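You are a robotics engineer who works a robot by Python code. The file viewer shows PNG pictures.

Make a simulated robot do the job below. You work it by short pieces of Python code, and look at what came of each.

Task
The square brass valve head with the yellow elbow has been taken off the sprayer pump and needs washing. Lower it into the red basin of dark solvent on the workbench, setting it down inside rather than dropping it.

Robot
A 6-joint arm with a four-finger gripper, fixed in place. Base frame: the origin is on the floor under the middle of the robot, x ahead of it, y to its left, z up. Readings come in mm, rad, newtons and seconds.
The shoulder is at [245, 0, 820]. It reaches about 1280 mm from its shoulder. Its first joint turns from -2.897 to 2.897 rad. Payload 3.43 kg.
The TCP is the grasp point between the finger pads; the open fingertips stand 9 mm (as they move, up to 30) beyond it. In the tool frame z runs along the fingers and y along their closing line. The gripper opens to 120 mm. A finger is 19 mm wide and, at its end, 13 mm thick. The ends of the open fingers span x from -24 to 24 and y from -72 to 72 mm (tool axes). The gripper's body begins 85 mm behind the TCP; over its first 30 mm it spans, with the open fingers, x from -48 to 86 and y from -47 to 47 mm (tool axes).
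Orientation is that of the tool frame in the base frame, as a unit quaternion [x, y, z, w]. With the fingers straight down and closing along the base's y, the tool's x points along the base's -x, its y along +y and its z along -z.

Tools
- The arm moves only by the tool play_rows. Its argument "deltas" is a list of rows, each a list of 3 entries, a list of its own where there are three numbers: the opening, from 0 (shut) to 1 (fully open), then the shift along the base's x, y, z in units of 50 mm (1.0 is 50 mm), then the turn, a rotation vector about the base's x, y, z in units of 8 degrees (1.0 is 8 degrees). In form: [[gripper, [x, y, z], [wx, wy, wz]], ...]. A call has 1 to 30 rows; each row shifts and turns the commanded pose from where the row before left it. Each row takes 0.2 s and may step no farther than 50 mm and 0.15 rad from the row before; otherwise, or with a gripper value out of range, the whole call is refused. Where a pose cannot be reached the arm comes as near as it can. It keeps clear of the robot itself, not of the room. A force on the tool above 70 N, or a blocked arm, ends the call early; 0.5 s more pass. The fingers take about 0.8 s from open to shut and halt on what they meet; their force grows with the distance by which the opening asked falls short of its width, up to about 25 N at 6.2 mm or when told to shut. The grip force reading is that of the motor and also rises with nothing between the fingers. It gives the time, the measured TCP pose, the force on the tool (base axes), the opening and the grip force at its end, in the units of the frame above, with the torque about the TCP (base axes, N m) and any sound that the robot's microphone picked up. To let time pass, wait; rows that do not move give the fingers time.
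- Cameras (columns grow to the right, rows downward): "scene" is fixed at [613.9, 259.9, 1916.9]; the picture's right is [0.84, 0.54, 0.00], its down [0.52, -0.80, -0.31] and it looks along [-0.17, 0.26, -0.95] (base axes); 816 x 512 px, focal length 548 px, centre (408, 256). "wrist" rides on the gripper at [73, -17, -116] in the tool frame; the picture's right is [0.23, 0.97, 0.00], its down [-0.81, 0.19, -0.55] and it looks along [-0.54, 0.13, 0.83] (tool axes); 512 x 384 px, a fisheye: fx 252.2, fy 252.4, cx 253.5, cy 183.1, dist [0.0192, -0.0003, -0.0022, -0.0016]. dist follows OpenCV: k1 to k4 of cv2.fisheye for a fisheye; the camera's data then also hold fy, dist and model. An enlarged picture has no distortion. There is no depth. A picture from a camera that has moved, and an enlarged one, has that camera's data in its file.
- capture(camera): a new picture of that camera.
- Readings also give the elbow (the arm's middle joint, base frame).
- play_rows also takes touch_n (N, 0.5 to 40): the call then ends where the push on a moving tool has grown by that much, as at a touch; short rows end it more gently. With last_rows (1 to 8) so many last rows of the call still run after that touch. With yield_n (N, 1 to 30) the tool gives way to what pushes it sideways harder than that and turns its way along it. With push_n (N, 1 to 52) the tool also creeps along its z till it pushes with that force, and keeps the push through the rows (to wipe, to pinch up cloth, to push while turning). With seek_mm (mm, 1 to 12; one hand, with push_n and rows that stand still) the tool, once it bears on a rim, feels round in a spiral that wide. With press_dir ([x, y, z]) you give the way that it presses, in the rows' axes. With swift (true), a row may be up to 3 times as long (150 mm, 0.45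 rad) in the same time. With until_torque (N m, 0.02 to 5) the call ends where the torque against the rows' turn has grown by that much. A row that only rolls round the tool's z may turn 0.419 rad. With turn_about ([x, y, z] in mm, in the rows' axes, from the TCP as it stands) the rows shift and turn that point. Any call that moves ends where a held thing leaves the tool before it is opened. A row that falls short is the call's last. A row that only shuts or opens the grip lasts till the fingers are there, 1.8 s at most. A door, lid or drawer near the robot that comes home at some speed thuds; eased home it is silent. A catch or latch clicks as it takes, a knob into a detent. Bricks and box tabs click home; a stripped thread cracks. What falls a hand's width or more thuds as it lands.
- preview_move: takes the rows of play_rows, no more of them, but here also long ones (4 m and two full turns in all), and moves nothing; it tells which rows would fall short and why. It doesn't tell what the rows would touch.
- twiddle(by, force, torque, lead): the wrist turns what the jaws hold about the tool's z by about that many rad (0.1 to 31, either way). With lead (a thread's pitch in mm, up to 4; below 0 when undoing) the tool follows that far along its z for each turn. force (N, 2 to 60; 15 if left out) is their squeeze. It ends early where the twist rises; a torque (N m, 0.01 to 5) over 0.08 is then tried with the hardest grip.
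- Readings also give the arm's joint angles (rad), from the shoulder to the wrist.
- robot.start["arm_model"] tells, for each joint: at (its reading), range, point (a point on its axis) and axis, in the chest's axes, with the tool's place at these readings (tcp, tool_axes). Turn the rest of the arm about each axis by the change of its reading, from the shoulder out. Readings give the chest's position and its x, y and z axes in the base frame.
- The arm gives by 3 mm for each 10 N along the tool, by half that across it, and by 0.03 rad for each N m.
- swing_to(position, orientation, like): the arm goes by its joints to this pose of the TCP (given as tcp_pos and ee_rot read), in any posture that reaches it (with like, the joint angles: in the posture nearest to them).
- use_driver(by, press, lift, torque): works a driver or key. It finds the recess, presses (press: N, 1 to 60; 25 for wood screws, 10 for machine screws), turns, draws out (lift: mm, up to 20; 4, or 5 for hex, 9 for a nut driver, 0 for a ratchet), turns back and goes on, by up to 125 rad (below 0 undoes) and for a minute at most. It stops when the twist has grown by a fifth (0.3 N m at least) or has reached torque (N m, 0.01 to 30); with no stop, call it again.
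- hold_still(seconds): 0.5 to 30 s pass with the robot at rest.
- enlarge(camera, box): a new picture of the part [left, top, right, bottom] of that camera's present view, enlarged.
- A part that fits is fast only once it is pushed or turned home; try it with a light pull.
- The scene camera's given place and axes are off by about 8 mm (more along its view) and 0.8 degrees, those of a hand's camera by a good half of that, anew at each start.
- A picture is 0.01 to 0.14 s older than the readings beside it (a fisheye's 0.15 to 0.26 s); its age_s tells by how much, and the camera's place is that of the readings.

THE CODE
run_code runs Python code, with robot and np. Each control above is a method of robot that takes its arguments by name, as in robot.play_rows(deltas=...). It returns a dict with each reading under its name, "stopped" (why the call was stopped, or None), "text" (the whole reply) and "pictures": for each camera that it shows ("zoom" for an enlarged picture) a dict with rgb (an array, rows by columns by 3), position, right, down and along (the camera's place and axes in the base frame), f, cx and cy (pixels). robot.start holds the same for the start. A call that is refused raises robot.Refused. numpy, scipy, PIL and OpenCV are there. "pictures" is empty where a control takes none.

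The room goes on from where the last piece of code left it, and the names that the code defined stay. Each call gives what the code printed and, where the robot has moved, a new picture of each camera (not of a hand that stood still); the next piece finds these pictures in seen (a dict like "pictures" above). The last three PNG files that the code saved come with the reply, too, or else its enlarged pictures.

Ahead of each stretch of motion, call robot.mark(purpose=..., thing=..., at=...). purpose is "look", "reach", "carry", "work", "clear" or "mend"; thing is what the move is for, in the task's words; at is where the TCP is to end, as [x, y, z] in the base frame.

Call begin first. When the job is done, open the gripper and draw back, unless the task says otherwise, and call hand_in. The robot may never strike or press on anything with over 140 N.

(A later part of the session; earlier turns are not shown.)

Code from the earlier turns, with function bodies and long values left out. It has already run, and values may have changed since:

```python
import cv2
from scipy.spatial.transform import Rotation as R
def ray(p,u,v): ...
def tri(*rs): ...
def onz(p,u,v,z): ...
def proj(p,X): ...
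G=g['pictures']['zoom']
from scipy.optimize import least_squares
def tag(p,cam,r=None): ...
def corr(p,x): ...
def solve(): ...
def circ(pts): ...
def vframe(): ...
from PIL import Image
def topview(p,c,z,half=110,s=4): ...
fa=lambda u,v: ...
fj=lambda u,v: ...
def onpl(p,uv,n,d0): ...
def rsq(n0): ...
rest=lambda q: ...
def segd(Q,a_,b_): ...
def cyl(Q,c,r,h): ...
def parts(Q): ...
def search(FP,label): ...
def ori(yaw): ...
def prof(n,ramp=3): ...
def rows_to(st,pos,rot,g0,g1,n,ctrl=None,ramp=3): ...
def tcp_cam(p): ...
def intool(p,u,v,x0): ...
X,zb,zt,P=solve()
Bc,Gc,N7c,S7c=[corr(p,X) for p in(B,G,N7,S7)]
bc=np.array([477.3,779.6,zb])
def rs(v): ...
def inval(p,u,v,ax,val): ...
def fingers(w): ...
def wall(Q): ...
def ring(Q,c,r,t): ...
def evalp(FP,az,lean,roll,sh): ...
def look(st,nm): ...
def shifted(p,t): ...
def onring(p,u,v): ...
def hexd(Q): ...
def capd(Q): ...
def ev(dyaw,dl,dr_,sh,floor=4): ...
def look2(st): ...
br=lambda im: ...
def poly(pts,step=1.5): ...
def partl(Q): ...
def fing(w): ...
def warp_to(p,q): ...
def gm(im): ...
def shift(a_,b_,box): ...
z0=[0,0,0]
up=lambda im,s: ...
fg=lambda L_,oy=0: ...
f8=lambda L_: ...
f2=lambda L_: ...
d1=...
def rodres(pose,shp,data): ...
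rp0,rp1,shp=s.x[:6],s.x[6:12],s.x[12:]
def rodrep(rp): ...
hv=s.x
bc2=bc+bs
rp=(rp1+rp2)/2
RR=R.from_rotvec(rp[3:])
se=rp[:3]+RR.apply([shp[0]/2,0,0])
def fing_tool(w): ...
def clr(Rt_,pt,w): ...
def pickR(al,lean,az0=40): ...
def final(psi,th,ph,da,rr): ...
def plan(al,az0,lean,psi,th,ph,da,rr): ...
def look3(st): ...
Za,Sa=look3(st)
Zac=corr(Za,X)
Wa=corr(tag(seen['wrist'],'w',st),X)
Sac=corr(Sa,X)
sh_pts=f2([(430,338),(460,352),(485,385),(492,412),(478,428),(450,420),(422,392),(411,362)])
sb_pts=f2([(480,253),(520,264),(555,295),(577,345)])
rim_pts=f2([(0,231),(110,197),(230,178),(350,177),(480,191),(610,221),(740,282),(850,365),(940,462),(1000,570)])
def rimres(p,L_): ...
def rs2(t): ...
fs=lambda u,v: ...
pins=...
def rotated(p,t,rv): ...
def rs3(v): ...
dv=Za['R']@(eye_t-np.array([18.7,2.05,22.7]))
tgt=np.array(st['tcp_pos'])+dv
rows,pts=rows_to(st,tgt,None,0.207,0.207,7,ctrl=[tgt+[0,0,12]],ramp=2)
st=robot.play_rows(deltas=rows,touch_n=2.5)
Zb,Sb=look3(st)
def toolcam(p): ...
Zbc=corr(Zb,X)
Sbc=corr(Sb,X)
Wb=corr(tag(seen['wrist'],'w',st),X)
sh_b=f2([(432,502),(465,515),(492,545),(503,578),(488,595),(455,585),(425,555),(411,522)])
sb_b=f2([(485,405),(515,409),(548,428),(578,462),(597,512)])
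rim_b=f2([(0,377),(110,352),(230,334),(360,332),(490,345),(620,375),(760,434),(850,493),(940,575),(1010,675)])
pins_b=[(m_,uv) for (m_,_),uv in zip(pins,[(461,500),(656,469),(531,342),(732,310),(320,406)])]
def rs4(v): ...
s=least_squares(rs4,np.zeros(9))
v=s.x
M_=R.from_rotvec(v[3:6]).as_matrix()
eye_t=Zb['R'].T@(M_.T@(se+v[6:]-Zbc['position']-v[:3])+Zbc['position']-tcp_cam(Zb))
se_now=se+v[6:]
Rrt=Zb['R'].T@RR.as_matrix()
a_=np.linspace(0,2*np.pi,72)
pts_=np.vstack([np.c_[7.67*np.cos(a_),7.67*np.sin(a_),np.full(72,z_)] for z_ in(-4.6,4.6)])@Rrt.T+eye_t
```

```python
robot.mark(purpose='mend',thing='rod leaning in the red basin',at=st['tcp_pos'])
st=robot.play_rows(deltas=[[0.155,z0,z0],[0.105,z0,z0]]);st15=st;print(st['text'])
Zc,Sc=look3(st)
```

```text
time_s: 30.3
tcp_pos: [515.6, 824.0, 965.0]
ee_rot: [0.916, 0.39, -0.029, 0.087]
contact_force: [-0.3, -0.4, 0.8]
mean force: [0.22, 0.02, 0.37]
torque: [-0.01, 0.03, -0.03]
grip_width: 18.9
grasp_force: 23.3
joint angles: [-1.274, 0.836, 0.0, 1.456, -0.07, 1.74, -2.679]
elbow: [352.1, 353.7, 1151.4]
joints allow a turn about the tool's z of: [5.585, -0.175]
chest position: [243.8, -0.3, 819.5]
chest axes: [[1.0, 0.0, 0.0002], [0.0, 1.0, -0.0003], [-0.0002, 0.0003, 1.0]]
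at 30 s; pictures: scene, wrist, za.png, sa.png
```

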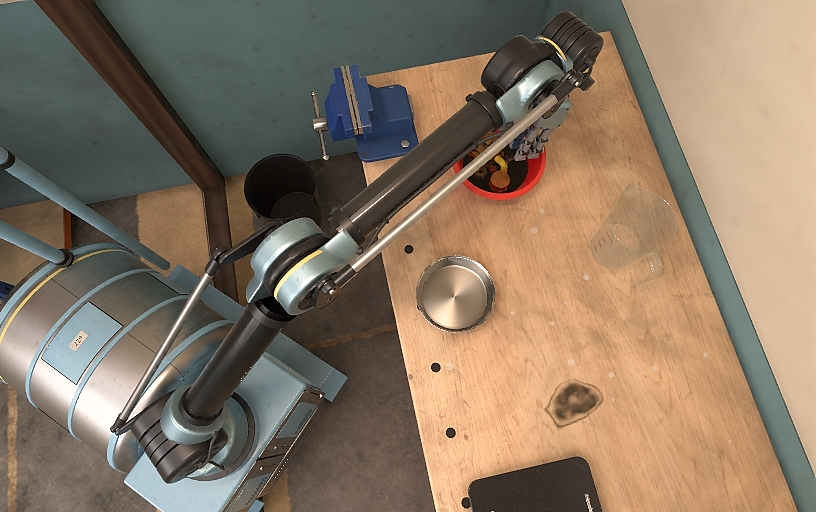

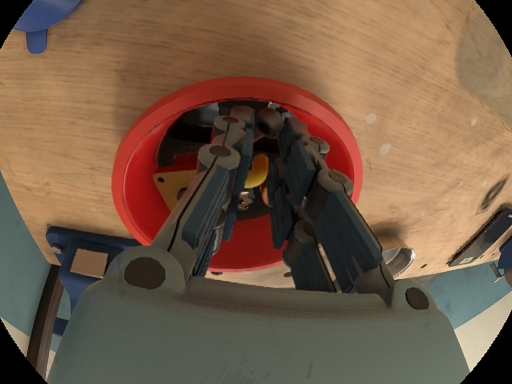

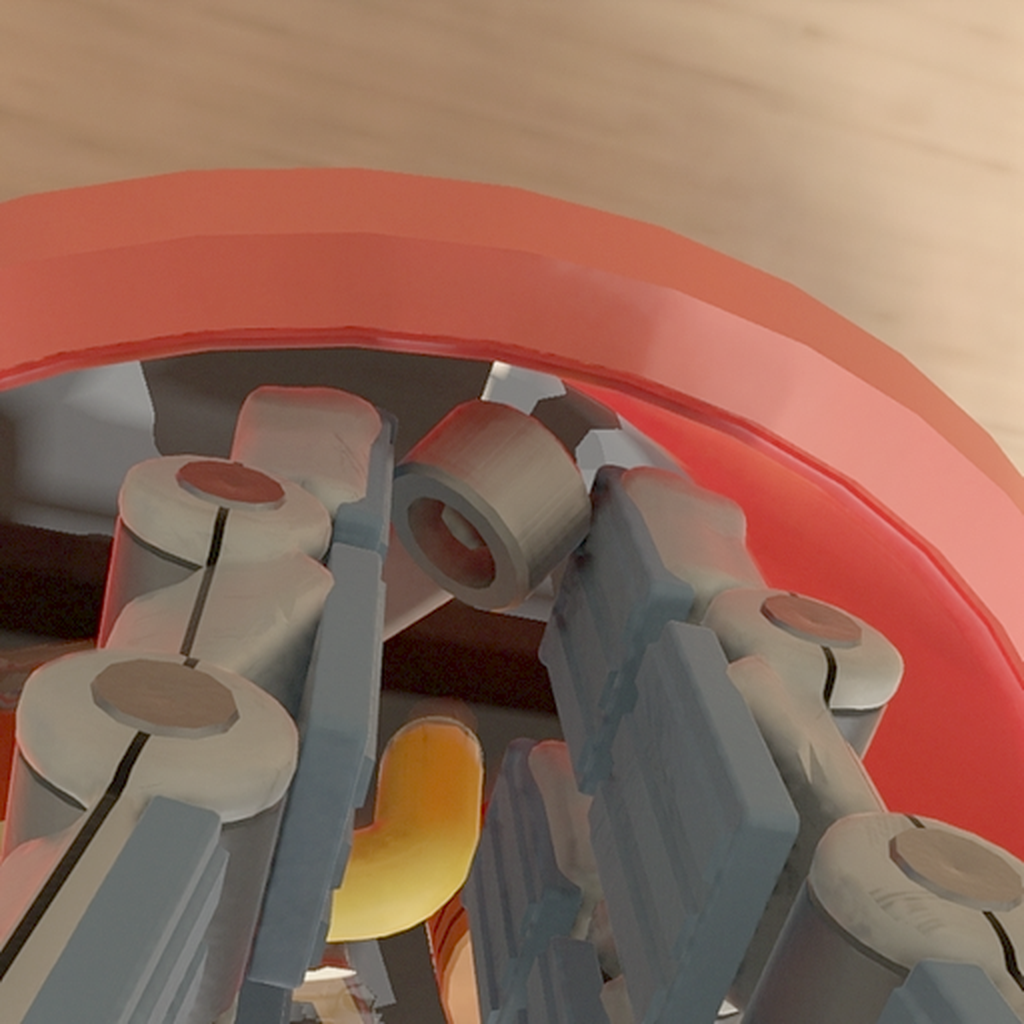

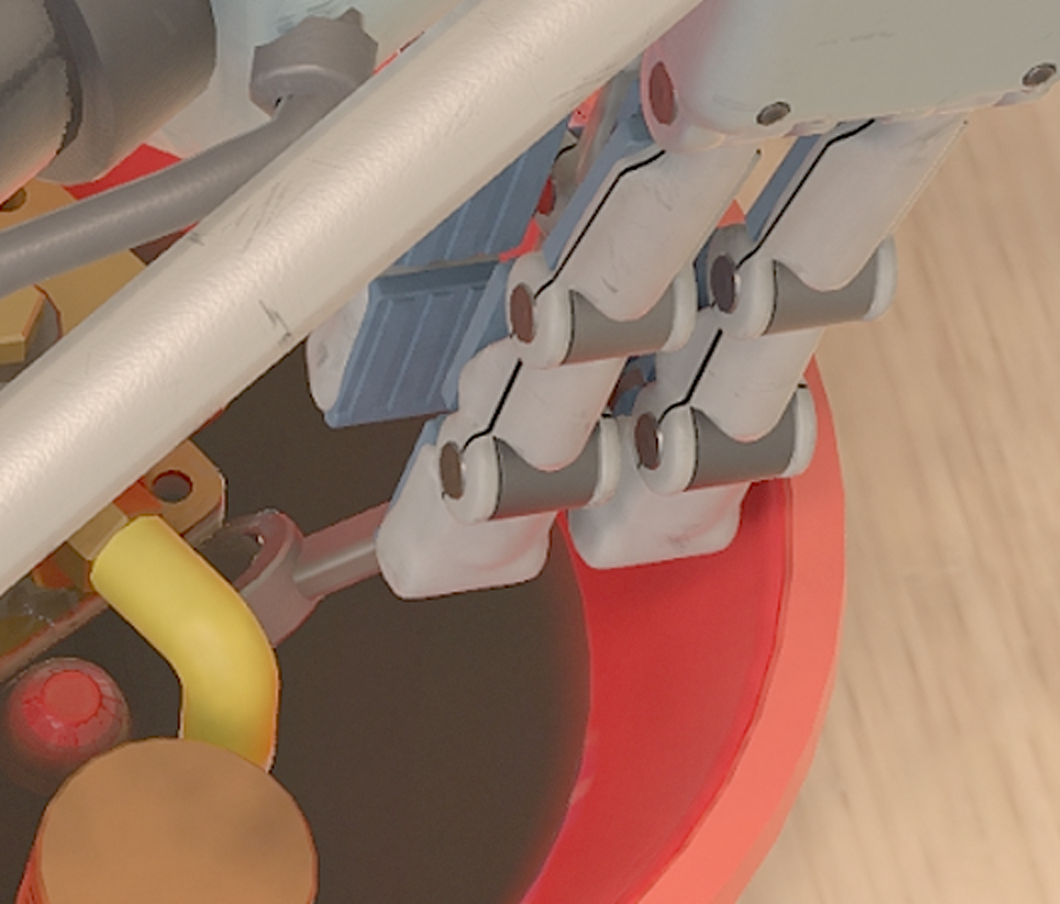

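```python
e0=RR.as_euler('ZYX',degrees=True);e1=np.array([34,-57.5,-7.5])
Rh0=R.from_quat(st['ee_rot']);et=np.array([18.4,0,23.])
foot0=se_now-RR.apply([shp[0],0,0])
Rf=R.from_euler('ZYX',e1,degrees=True)
sf=bc2+[71.5*np.cos(np.radians(43.7)),71.5*np.sin(np.radians(43.7)),0];sf[2]=foot0[2]+0.5+shp[0]*np.sin(np.radians(57.5))
ss=prof(9,2);poses=[]
for s_ in ss:
    Rk=R.from_euler('ZYX',e0+(e1-e0)*np.array([s_,s_,s_**1.3]),degrees=True)
    ek=se_now+(sf-se_now)*s_;ek[2]=foot0[2]+0.5*s_+2.2*np.sin(np.pi*s_)+Rk.apply([shp[0],0,0])[2]
    Rh=Rk*RR.inv()*Rh0;poses.append((ek-Rh.apply(et),Rh))
    ft=ek-Rk.apply([shp[0],0,0])
    print(round(s_,2),'foot',ft-bc,'v',round((ft-hv[:3])@np.array([.935,-.353,0]),1),'wall',wall(Rh.apply(fing_tool(21)-[18.4,0,24])+ek-bc2).min().round(1),wall(Rh.apply(fing_tool(26)-[18.4,0,24])+ek-bc2).min().round(1))
rows=[[0.105,((b_[0]-a_[0])/50).tolist(),((b_[1]*a_[1].inv()).as_rotvec()/np.radians(8)).tolist()] for a_,b_ in zip(poses,poses[1:])]
pv=robot.preview_move(deltas=rows)['text'];print(pv)
if 'every row is in reach' in pv:
    robot.mark(purpose='mend',thing='rod leaning in the red basin',at=(np.array(st['tcp_pos'])+poses[-1][0]-poses[0][0]).tolist())
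    st=robot.play_rows(deltas=rows,touch_n=4);st16=st;print(st['text'])
    Zd,Sd=look3(st);print(shift(Sa['rgb'],Sd['rgb'],(520,380,700,510)))
```

```text
0.0 foot [ 8.77 22.43 18.45] v 41.5 wall 4.2 3.5
0.05 foot [ 9.22 22.89 18.8 ] v 41.8 wall 4.3 3.6
0.14 foot [10.16 23.82 19.47] v 42.4 wall 4.5 3.8
0.29 foot [11.62 25.22 20.31] v 43.2 wall 4.4 3.6
0.43 foot [13.16 26.65 20.81] v 44.2 wall 4.1 3.2
0.57 foot [14.76 28.1  20.88] v 45.1 wall 3.1 2.1
0.71 foot [16.43 29.57 20.53] v 46.2 wall 2.1 2.1
0.86 foot [18.17 31.04 19.83] v 47.3 wall 2.6 2.1
0.95 foot [19.36 32.03 19.25] v 48.1 wall 2.5 1.3
1.0 foot [19.96 32.53 18.95] v 48.4 wall 2.1 1.1
every row is in reach
time_s: 32.6
tcp_pos: [518.4, 813.6, 970.8]
ee_rot: [0.858, 0.502, 0.083, -0.07]
contact_force: [1.2, -0.1, 0.7]
torque: [0.02, -0.01, -0.02]
grip_width: 18.9
grasp_force: 23.1
joint angles: [-1.246, 0.562, 0.0, 1.646, -0.003, 1.353, -2.955]
elbow: [331.6, 252.1, 1243.0]
joints allow a turn about the tool's z of: [5.934, 0.0]
chest position: [243.8, -0.3, 819.5]
chest axes: [[1.0, 0.0, 0.0002], [0.0, 1.0, -0.0003], [-0.0002, 0.0003, 1.0]]
[0.13 0.09]
at 33 s; pictures: scene, wrist, za.png, sa.png
```

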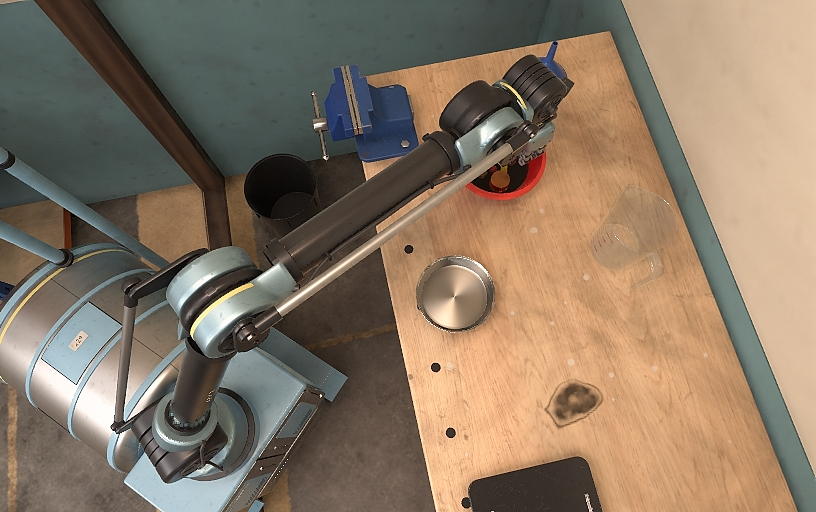

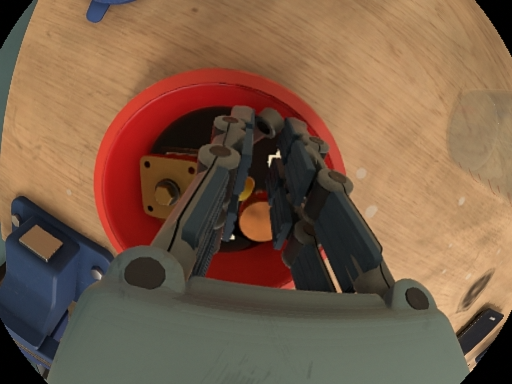

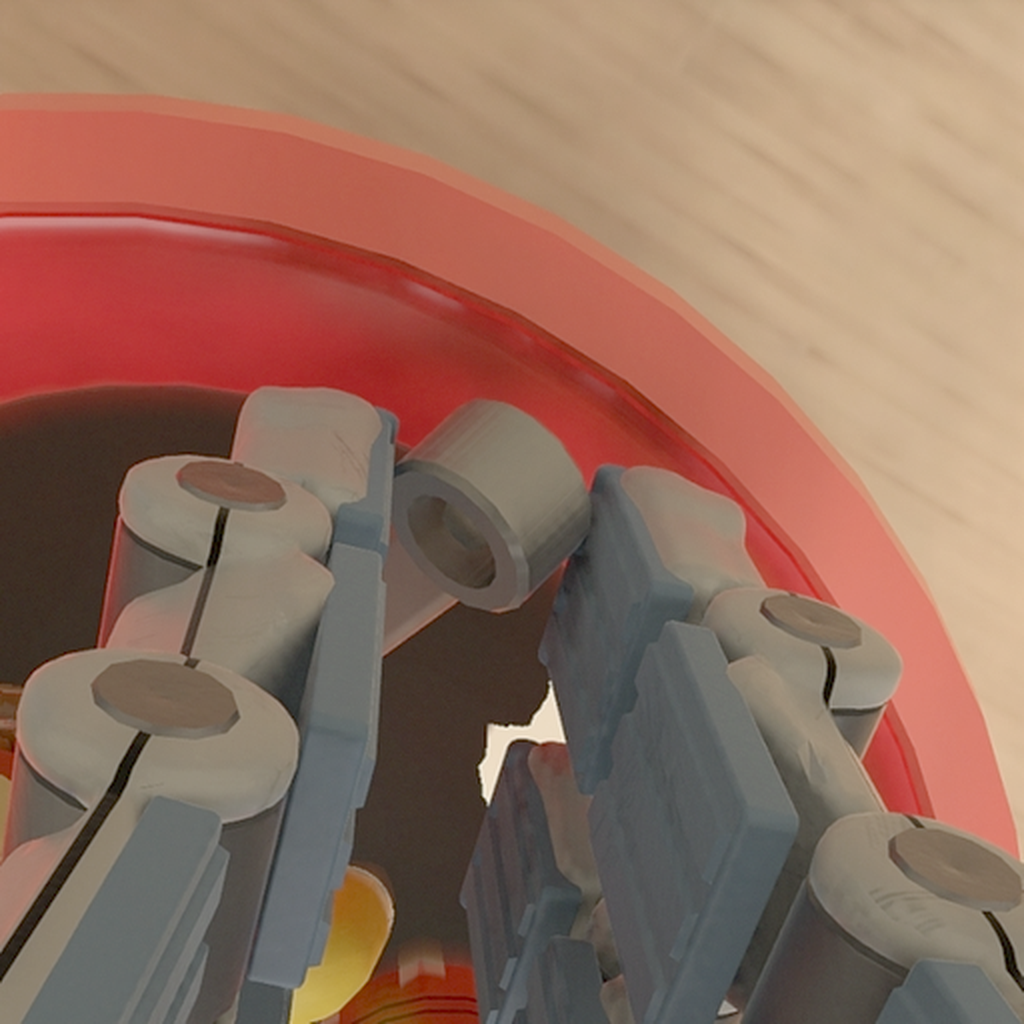

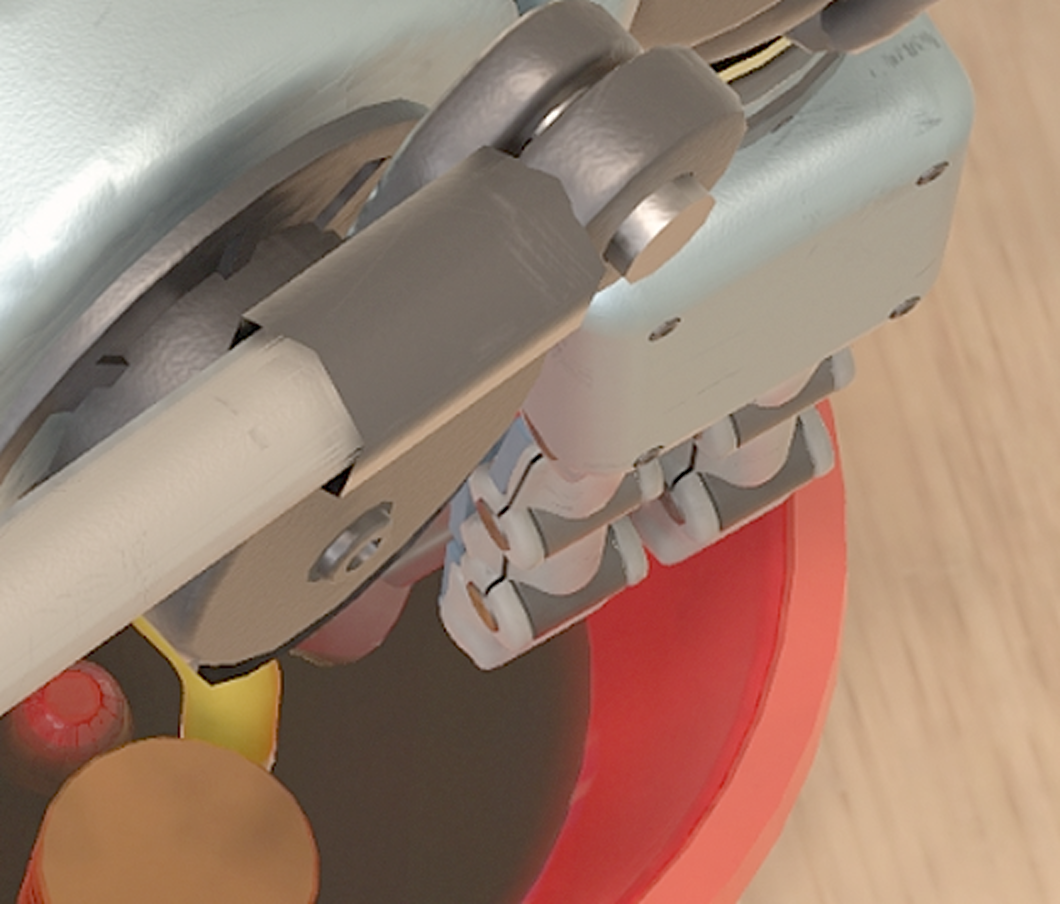

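```python
Zdc=corr(Zd,X);Sdc=corr(Sd,X);Wd=corr(tag(seen['wrist'],'w',st),X)
rim_d=f2([(0,200),(130,203),(260,223),(390,256),(520,315),(630,387),(720,463),(810,563),(890,690),(930,800)])
pins_d=[((-24.5,23.7,-2.7),(483,608)),((-24.5,24.3,-36.3),(493,525)),((4.5,23.7,-2.7),(669,500))]
def rs5(v):
    t,rv=v[:3],v[3:6];p=rotated(Zdc,t,rv);w=rotated(Wd,t,rv);M_=R.from_rotvec(rv).as_matrix()
    pr=[(proj(Sdc,p['position']+M_@(tcp_cam(Zd)+Zd['R']@np.array(m_)-Zdc['position']))-fs(*uv))/3.7 for m_,uv in pins_d]
    return np.r_[rimres(p,rim_d),(proj(w,P['s1'])-[371.5,212]),np.concatenate(pr),rv/0.01]
s=least_squares(rs5,np.zeros(6));v=s.x;print(v[:3],np.degrees(v[3:]),s.fun)
M_=R.from_rotvec(v[3:6]).as_matrix()
tw=lambda q:(np.atleast_2d(q)@Zd['R'].T+tcp_cam(Zd)-Zdc['position'])@M_.T+Zdc['position']+v[:3]-bc2
e_=tw([18.6,2.1,22.1])[0];print('eye',e_,np.hypot(*e_[:2]))
for w_ in(19,23,26): 
    Fq=tw(fing_tool(w_+2)+[0,2.1,-1.5]);print(w_,wall(Fq).min(),Fq[wall(Fq).argmin()])
```

```text
[-4.26 -0.47 -0.1 ] [-0.24  0.56  0.53] [ 0.14 -0.02 -0.09  0.28  0.31  0.26  0.35  0.56  0.81  0.55  0.1  -0.26
 -1.26  0.12 -1.11  0.14 -0.28 -0.5  -0.42  0.98  0.92]
eye [50.31 49.06 72.86] 70.2715691915244
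19 1.458585887895424 [72.35 42.74 69.46]
23 1.3719314899626625 [74.11 41.78 69.37]
26 1.3069406915133186 [75.42 41.07 69.31]
at 33 s; pictures: none, as the robot has not moved
```

```python
robot.mark(purpose='clear',thing='rod leaning in the red basin',at=st['tcp_pos'])
st=robot.play_rows(deltas=[[0.14,z0,z0],[0.168,z0,z0],[0.2,z0,z0]]);st17=st;print(st['text'])
Ze,Se=look3(st);print(shift(Sa['rgb'],Se['rgb'],(520,380,700,510)))
```

```text
time_s: 33.5
tcp_pos: [519.0, 814.9, 969.9]
ee_rot: [0.858, 0.502, 0.084, -0.068]
contact_force: [0.2, -0.6, -0.3]
mean force: [0.02, 0.06, 0.22]
torque: [0.03, -0.04, 0.02]
grip_width: 23.6
grasp_force: 0.1
joint angles: [-1.248, 0.564, 0.0, 1.646, -0.005, 1.353, -2.953]
elbow: [330.6, 252.1, 1241.0]
joints allow a turn about the tool's z of: [5.934, 0.0]
chest position: [243.8, -0.3, 819.5]
chest axes: [[1.0, 0.0, 0.0002], [0.0, 1.0, -0.0003], [-0.0002, 0.0003, 1.0]]
[0.11 0.19]
at 34 s; pictures: scene, wrist, za.png, sa.png
```

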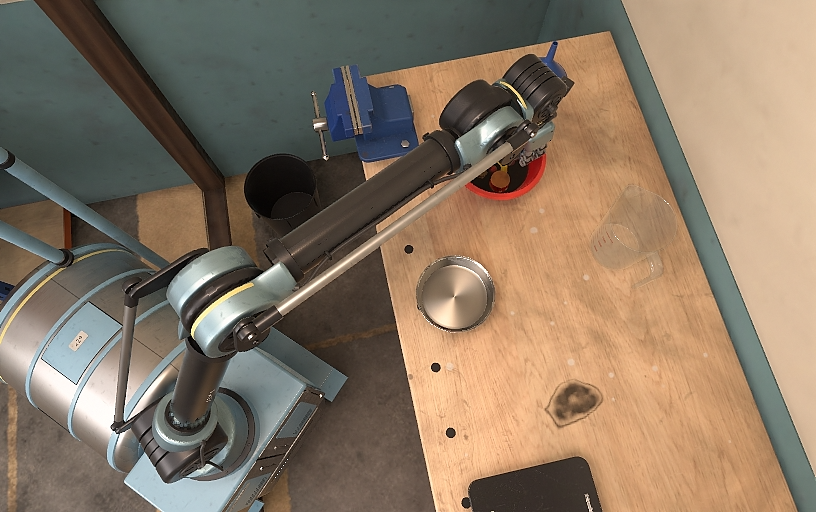

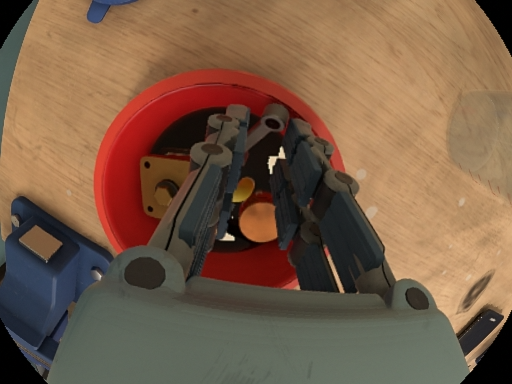

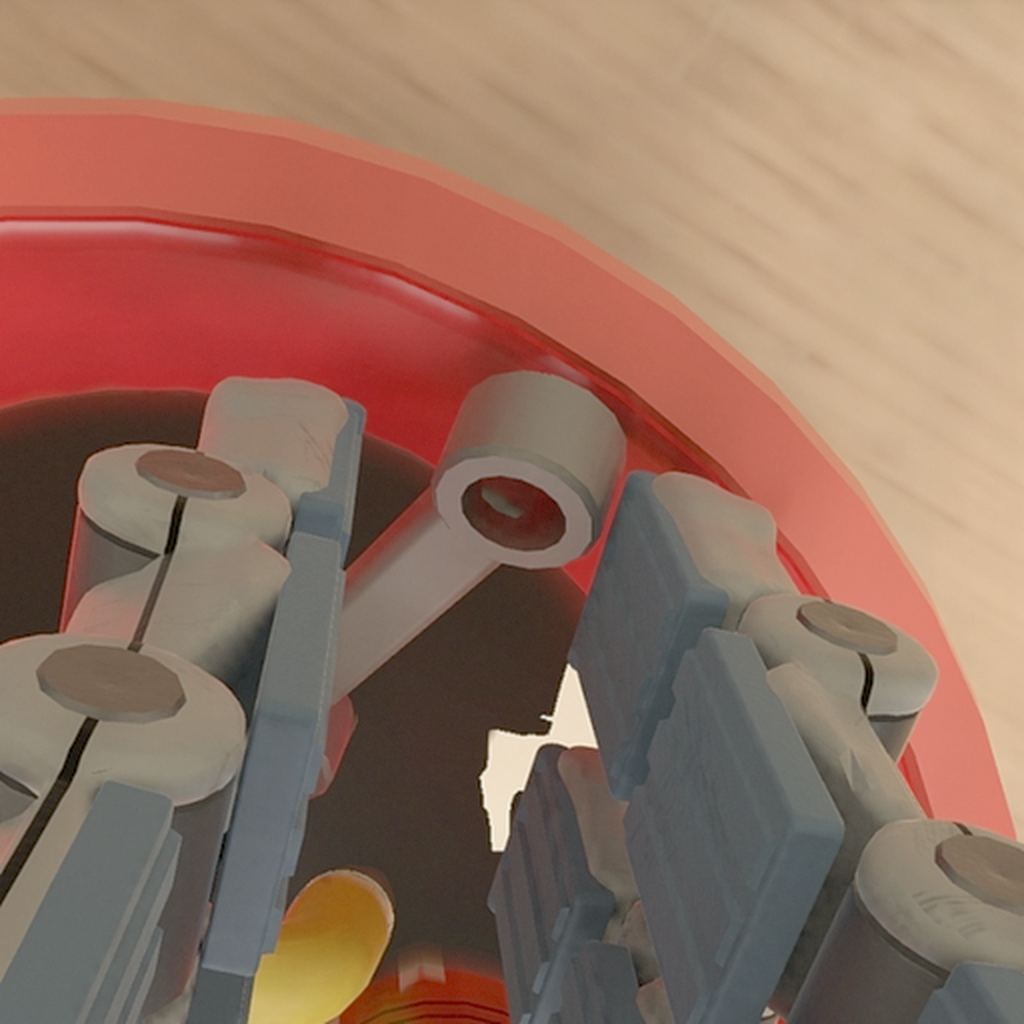

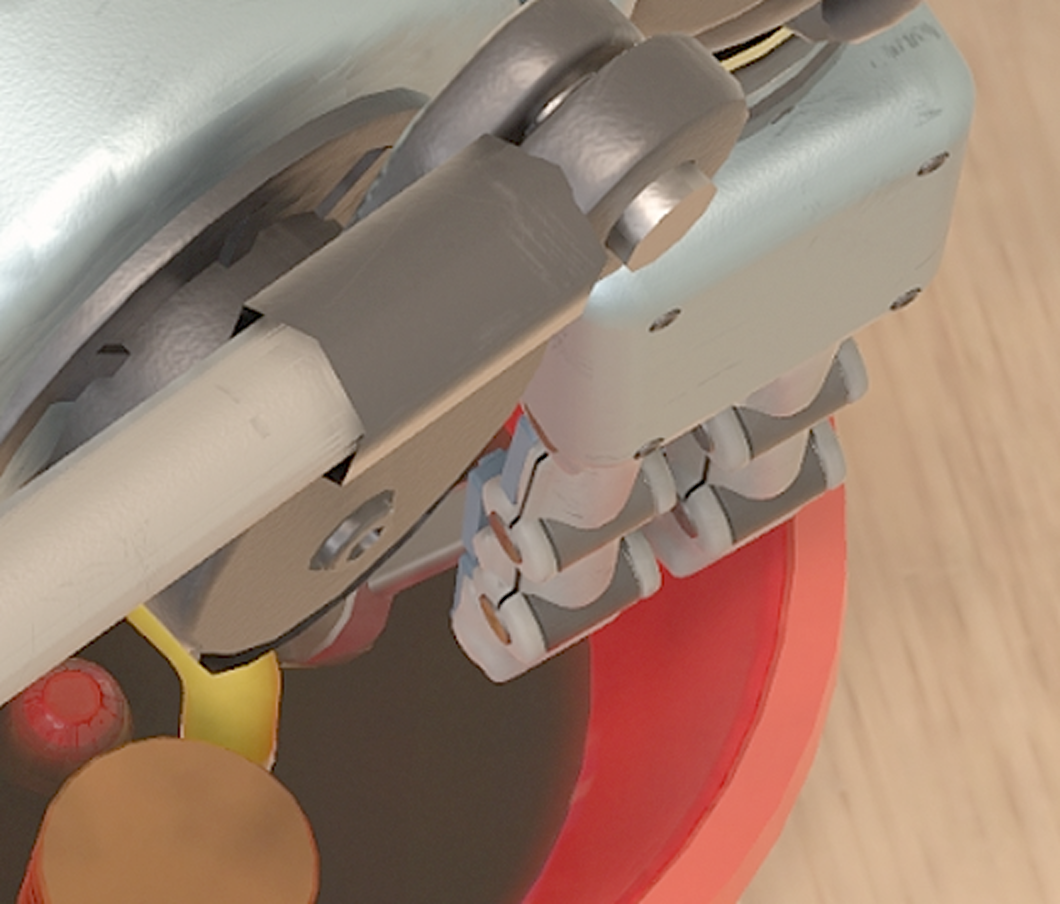

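```python
rv=(ori(230)*R.from_quat(st['ee_rot']).inv()).as_rotvec()/np.radians(8)
dzs=np.array([3,6,11,20,26,26,18,9]);gs=[.2,.2,.2,.3,.55,.8,1,1];fr=np.array([0,0,.06,.18,.26,.26,.16,.08])
rows=[[g_,[-0.1*d_/50,-0.1*d_/50,d_/50],(rv*f_).tolist()] for g_,d_,f_ in zip(gs,dzs,fr)]
tgt=np.array(st['tcp_pos'])+dzs.sum()*np.array([-.1,-.1,1])
robot.mark(purpose='clear',thing='red basin of dark solvent',at=tgt.tolist())
st=robot.play_rows(deltas=rows);st18=st;print(st['text'])
G8=tag(robot.enlarge(camera='scene',box=[455,130,545,200])['pictures']['zoom'],'s')
Image.fromarray(np.vstack([up(G['rgb'][90:290,400:720],4),up(G8['rgb'][90:290,400:720],4)])).save('rod.png')
Image.fromarray(G8['rgb']).save('g8.png')
Z11=tag(robot.enlarge(camera='wrist',box=[165,40,325,200])['pictures']['zoom'],'w',st)
Image.fromarray(br(Z11['rgb'])).resize((1024,1024),Image.LANCZOS).save('z11.png')
```

```text
time_s: 35.6
tcp_pos: [505.8, 801.7, 1090.1]
ee_rot: [0.905, 0.426, 0.003, 0.0]
contact_force: [0.0, 0.1, -0.5]
torque: [-0.01, -0.01, 0.02]
grip_width: 119.8
grasp_force: 0.1
joint angles: [-1.255, 0.7, 0.0, 1.265, -0.002, 1.569, -2.766]
elbow: [349.2, 304.2, 1201.1]
joints allow a turn about the tool's z of: [5.76, -0.175]
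chest position: [243.8, -0.3, 819.5]
chest axes: [[1.0, 0.0, 0.0002], [0.0, 1.0, -0.0003], [-0.0002, 0.0003, 1.0]]
at 36 s; pictures: scene, wrist, rod.png, g8.png, z11.png
```

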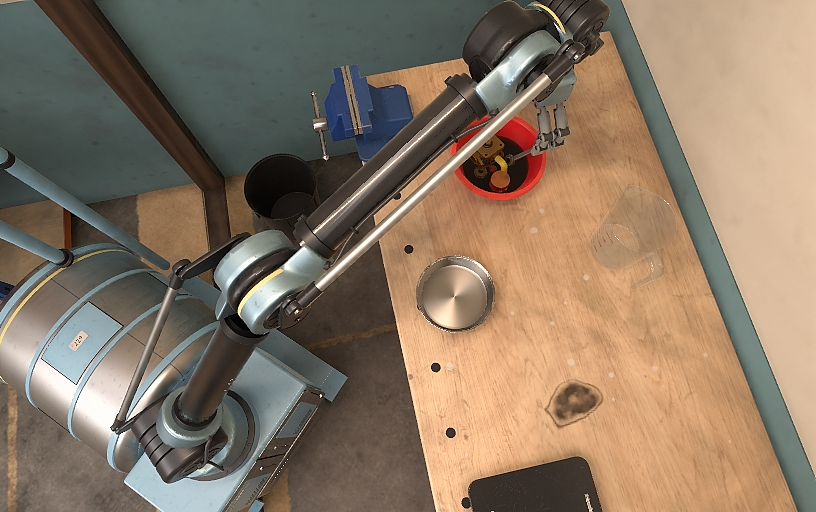

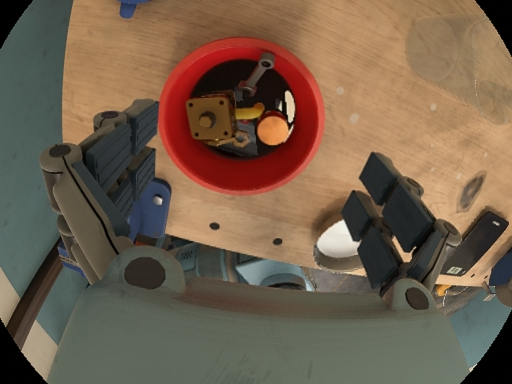

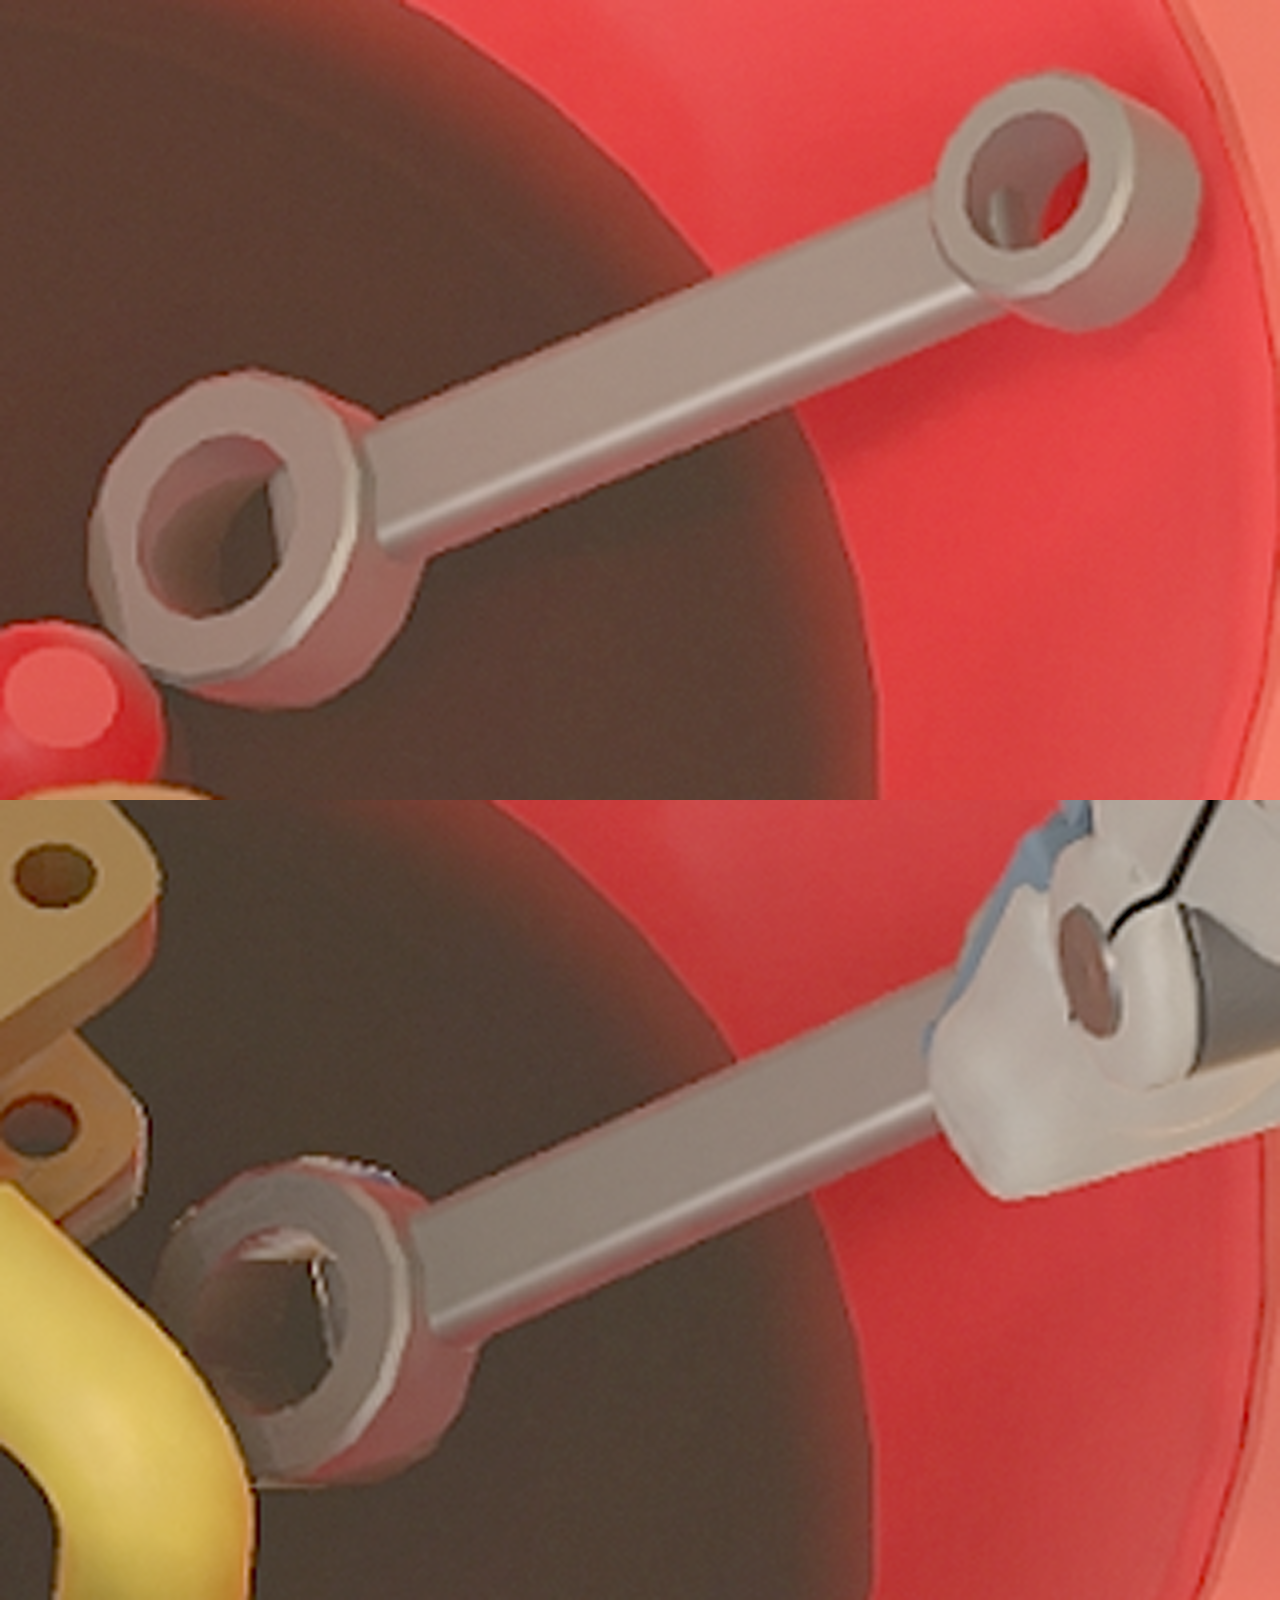

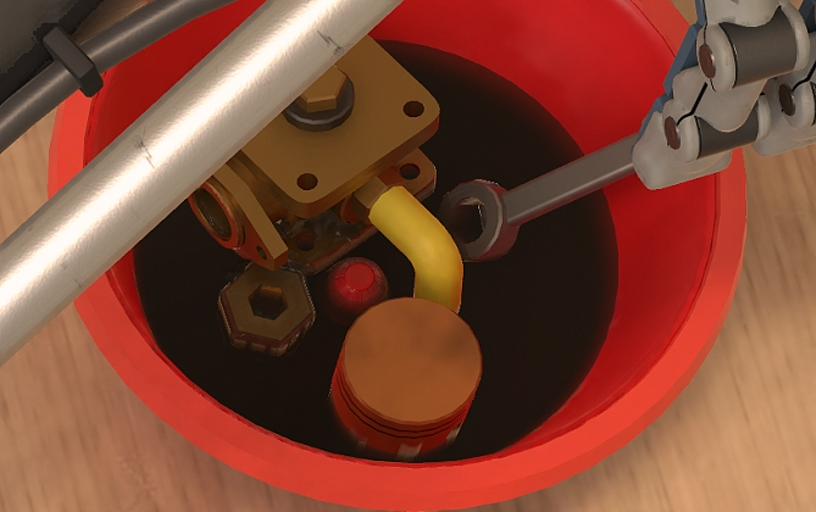

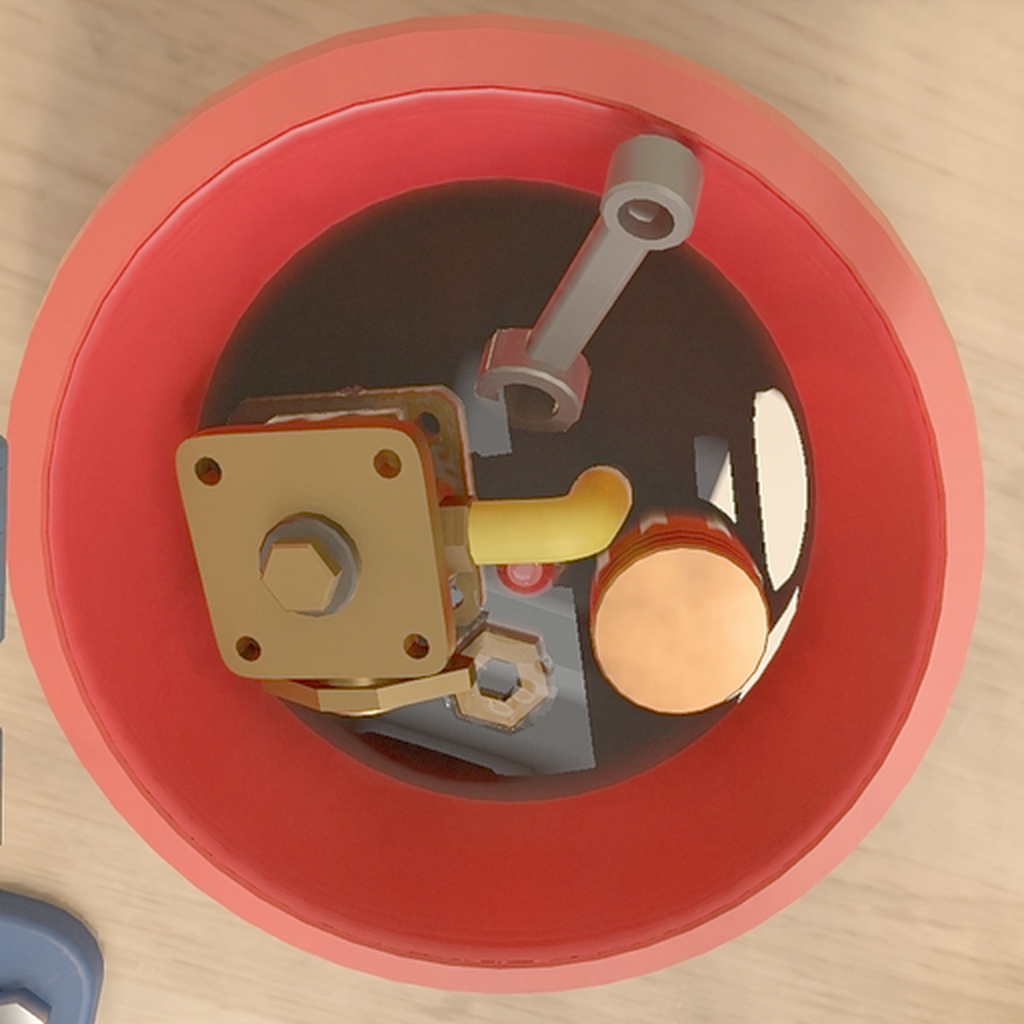

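```python
r=robot.hold_still(seconds=2);print(r['text'])
G9=tag(robot.enlarge(camera='scene',box=[455,130,545,200])['pictures']['zoom'],'s')
print('drift mm: rod',shift(G8['rgb'],G9['rgb'],(450,150,620,270)),'head',shift(G8['rgb'],G9['rgb'],(270,80,450,230)))
Z11c=corr(Z11,X);G8c=corr(G8,X)
rim_e=f2([(490,86),(300,128),(140,245),(48,520),(130,780),(500,967),(820,840),(940,540),(860,275),(700,138)])
def rs6(v):
    p=shifted(Z11c,v[6:9])
    d3=[('bt',G8c,fg([(310,1162),(375,1200),(398,1290),(370,1400),(320,1455)],800)),('bb',G8c,fg([(472,1390),(435,1455),(370,1484)],800)),
        ('sh',p,f2([(645,198),(668,208),(675,225),(660,240),(635,237),(617,217),(626,203)])),('sb',p,f2([(620,146),(648,134),(680,143),(700,165)])),('bt',p,f2([(478,385),(505,369),(545,374),(578,400)]))]
    return np.r_[rodres(v[:6],shp,d3),rimres(p,rim_e)]
s=least_squares(rs6,np.r_[rp0,0,0,0]);print(s.fun.std());rodrep(s.x[:6]);print('rod moved',np.linalg.norm(s.x[:3]-rp0[:3]))
def ptop(p,u,v):
    c_=onz(p,u,v,P['piston'][2]);xs=np.linspace(-16,16,257);XX,YY=np.meshgrid(c_[0]+xs,c_[1]-xs)
    uv=proj(p,np.stack([XX,YY,np.full_like(XX,c_[2])],-1).reshape(-1,3)).astype(np.float32)
    im=cv2.GaussianBlur(cv2.remap(p['rgb'][...,0],uv[0].reshape(XX.shape),uv[1].reshape(XX.shape),cv2.INTER_LINEAR).astype(np.float32),(0,0),3);return im,c_
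pa,ca=ptop(Gc,432.5,349);pb,cb=ptop(corr(G9,X),412,359);yy,xx=np.mgrid[:257,:257];mk=np.hypot(xx-128,yy-128)<120
cc=[(np.corrcoef(cv2.warpAffine(pa,cv2.getRotationMatrix2D((128,128),a_,1),(257,257))[mk],pb[mk])[0,1],a_) for a_ in range(-90,91)]
print('piston moved',cb-ca,'turn',max(cc))
E2=robot.enlarge(camera='scene',box=[340,20,700,290])
robot.enlarge(camera='wrist',box=[120,0,370,240])
```

```text
time_s: 37.6
tcp_pos: [505.8, 801.8, 1089.8]
ee_rot: [0.905, 0.426, 0.003, 0.0]
contact_force: [0.2, 0.7, 0.6]
mean force: [0.06, -0.02, 0.07]
torque: [0.02, 0.02, 0.01]
grip_width: 119.8
grasp_force: 0.1
joint angles: [-1.255, 0.702, 0.0, 1.267, -0.002, 1.569, -2.766]
elbow: [345.8, 304.7, 1201.6]
chest position: [243.8, -0.3, 819.5]
chest axes: [[1.0, 0.0, 0.0002], [0.0, 1.0, -0.0003], [-0.0002, 0.0003, 1.0]]
drift mm: rod [-0.  0.] head [0.02 0.02]
0.30787581539499
pos [34.76 40.95 42.36] ZYX [ 35.44 -47.1   10.61] total 7.423189867799804 rotvec [ 6.34 -0.76  3.79] tilt of up 6.379269456840318 ends [52.72 53.73 66.08] [16.8  28.17 18.64]
rod moved 3.4597141460631105
piston moved [-3.22 -5.65  0.  ] turn (np.float64(0.9394199639940503), 4)
at 38 s; pictures: scene, wrist, 105_zoom.png, 106_zoom.png, 107_zoom.png
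```

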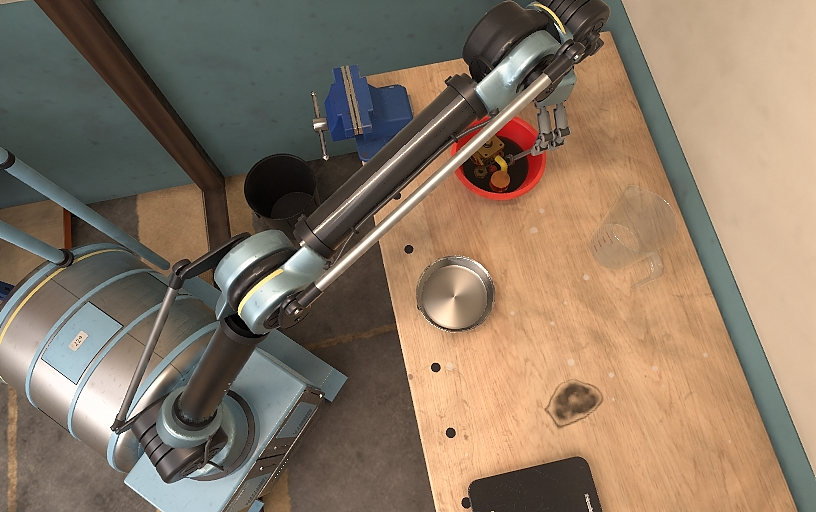

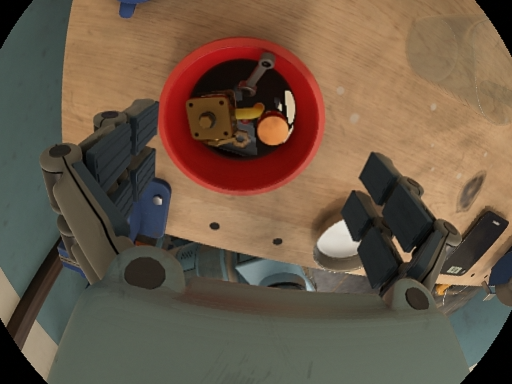

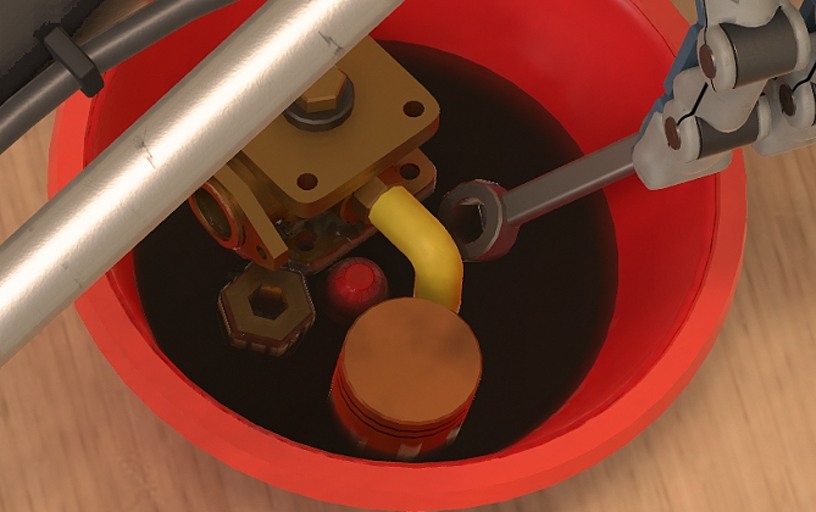

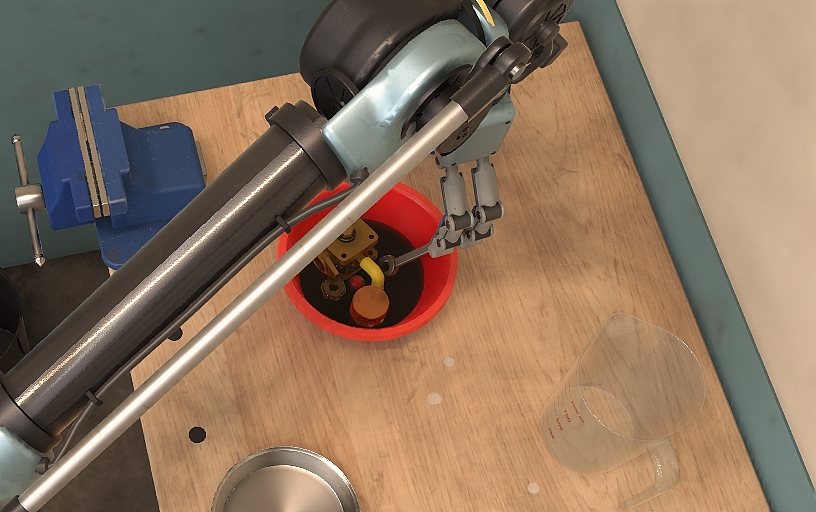

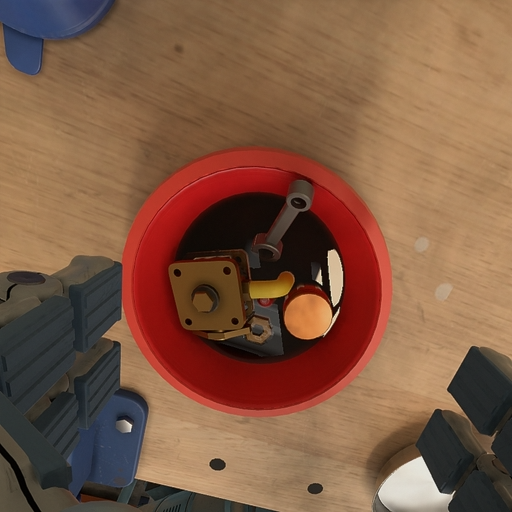

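Request:
hand_in()

```text
Handed in.
```

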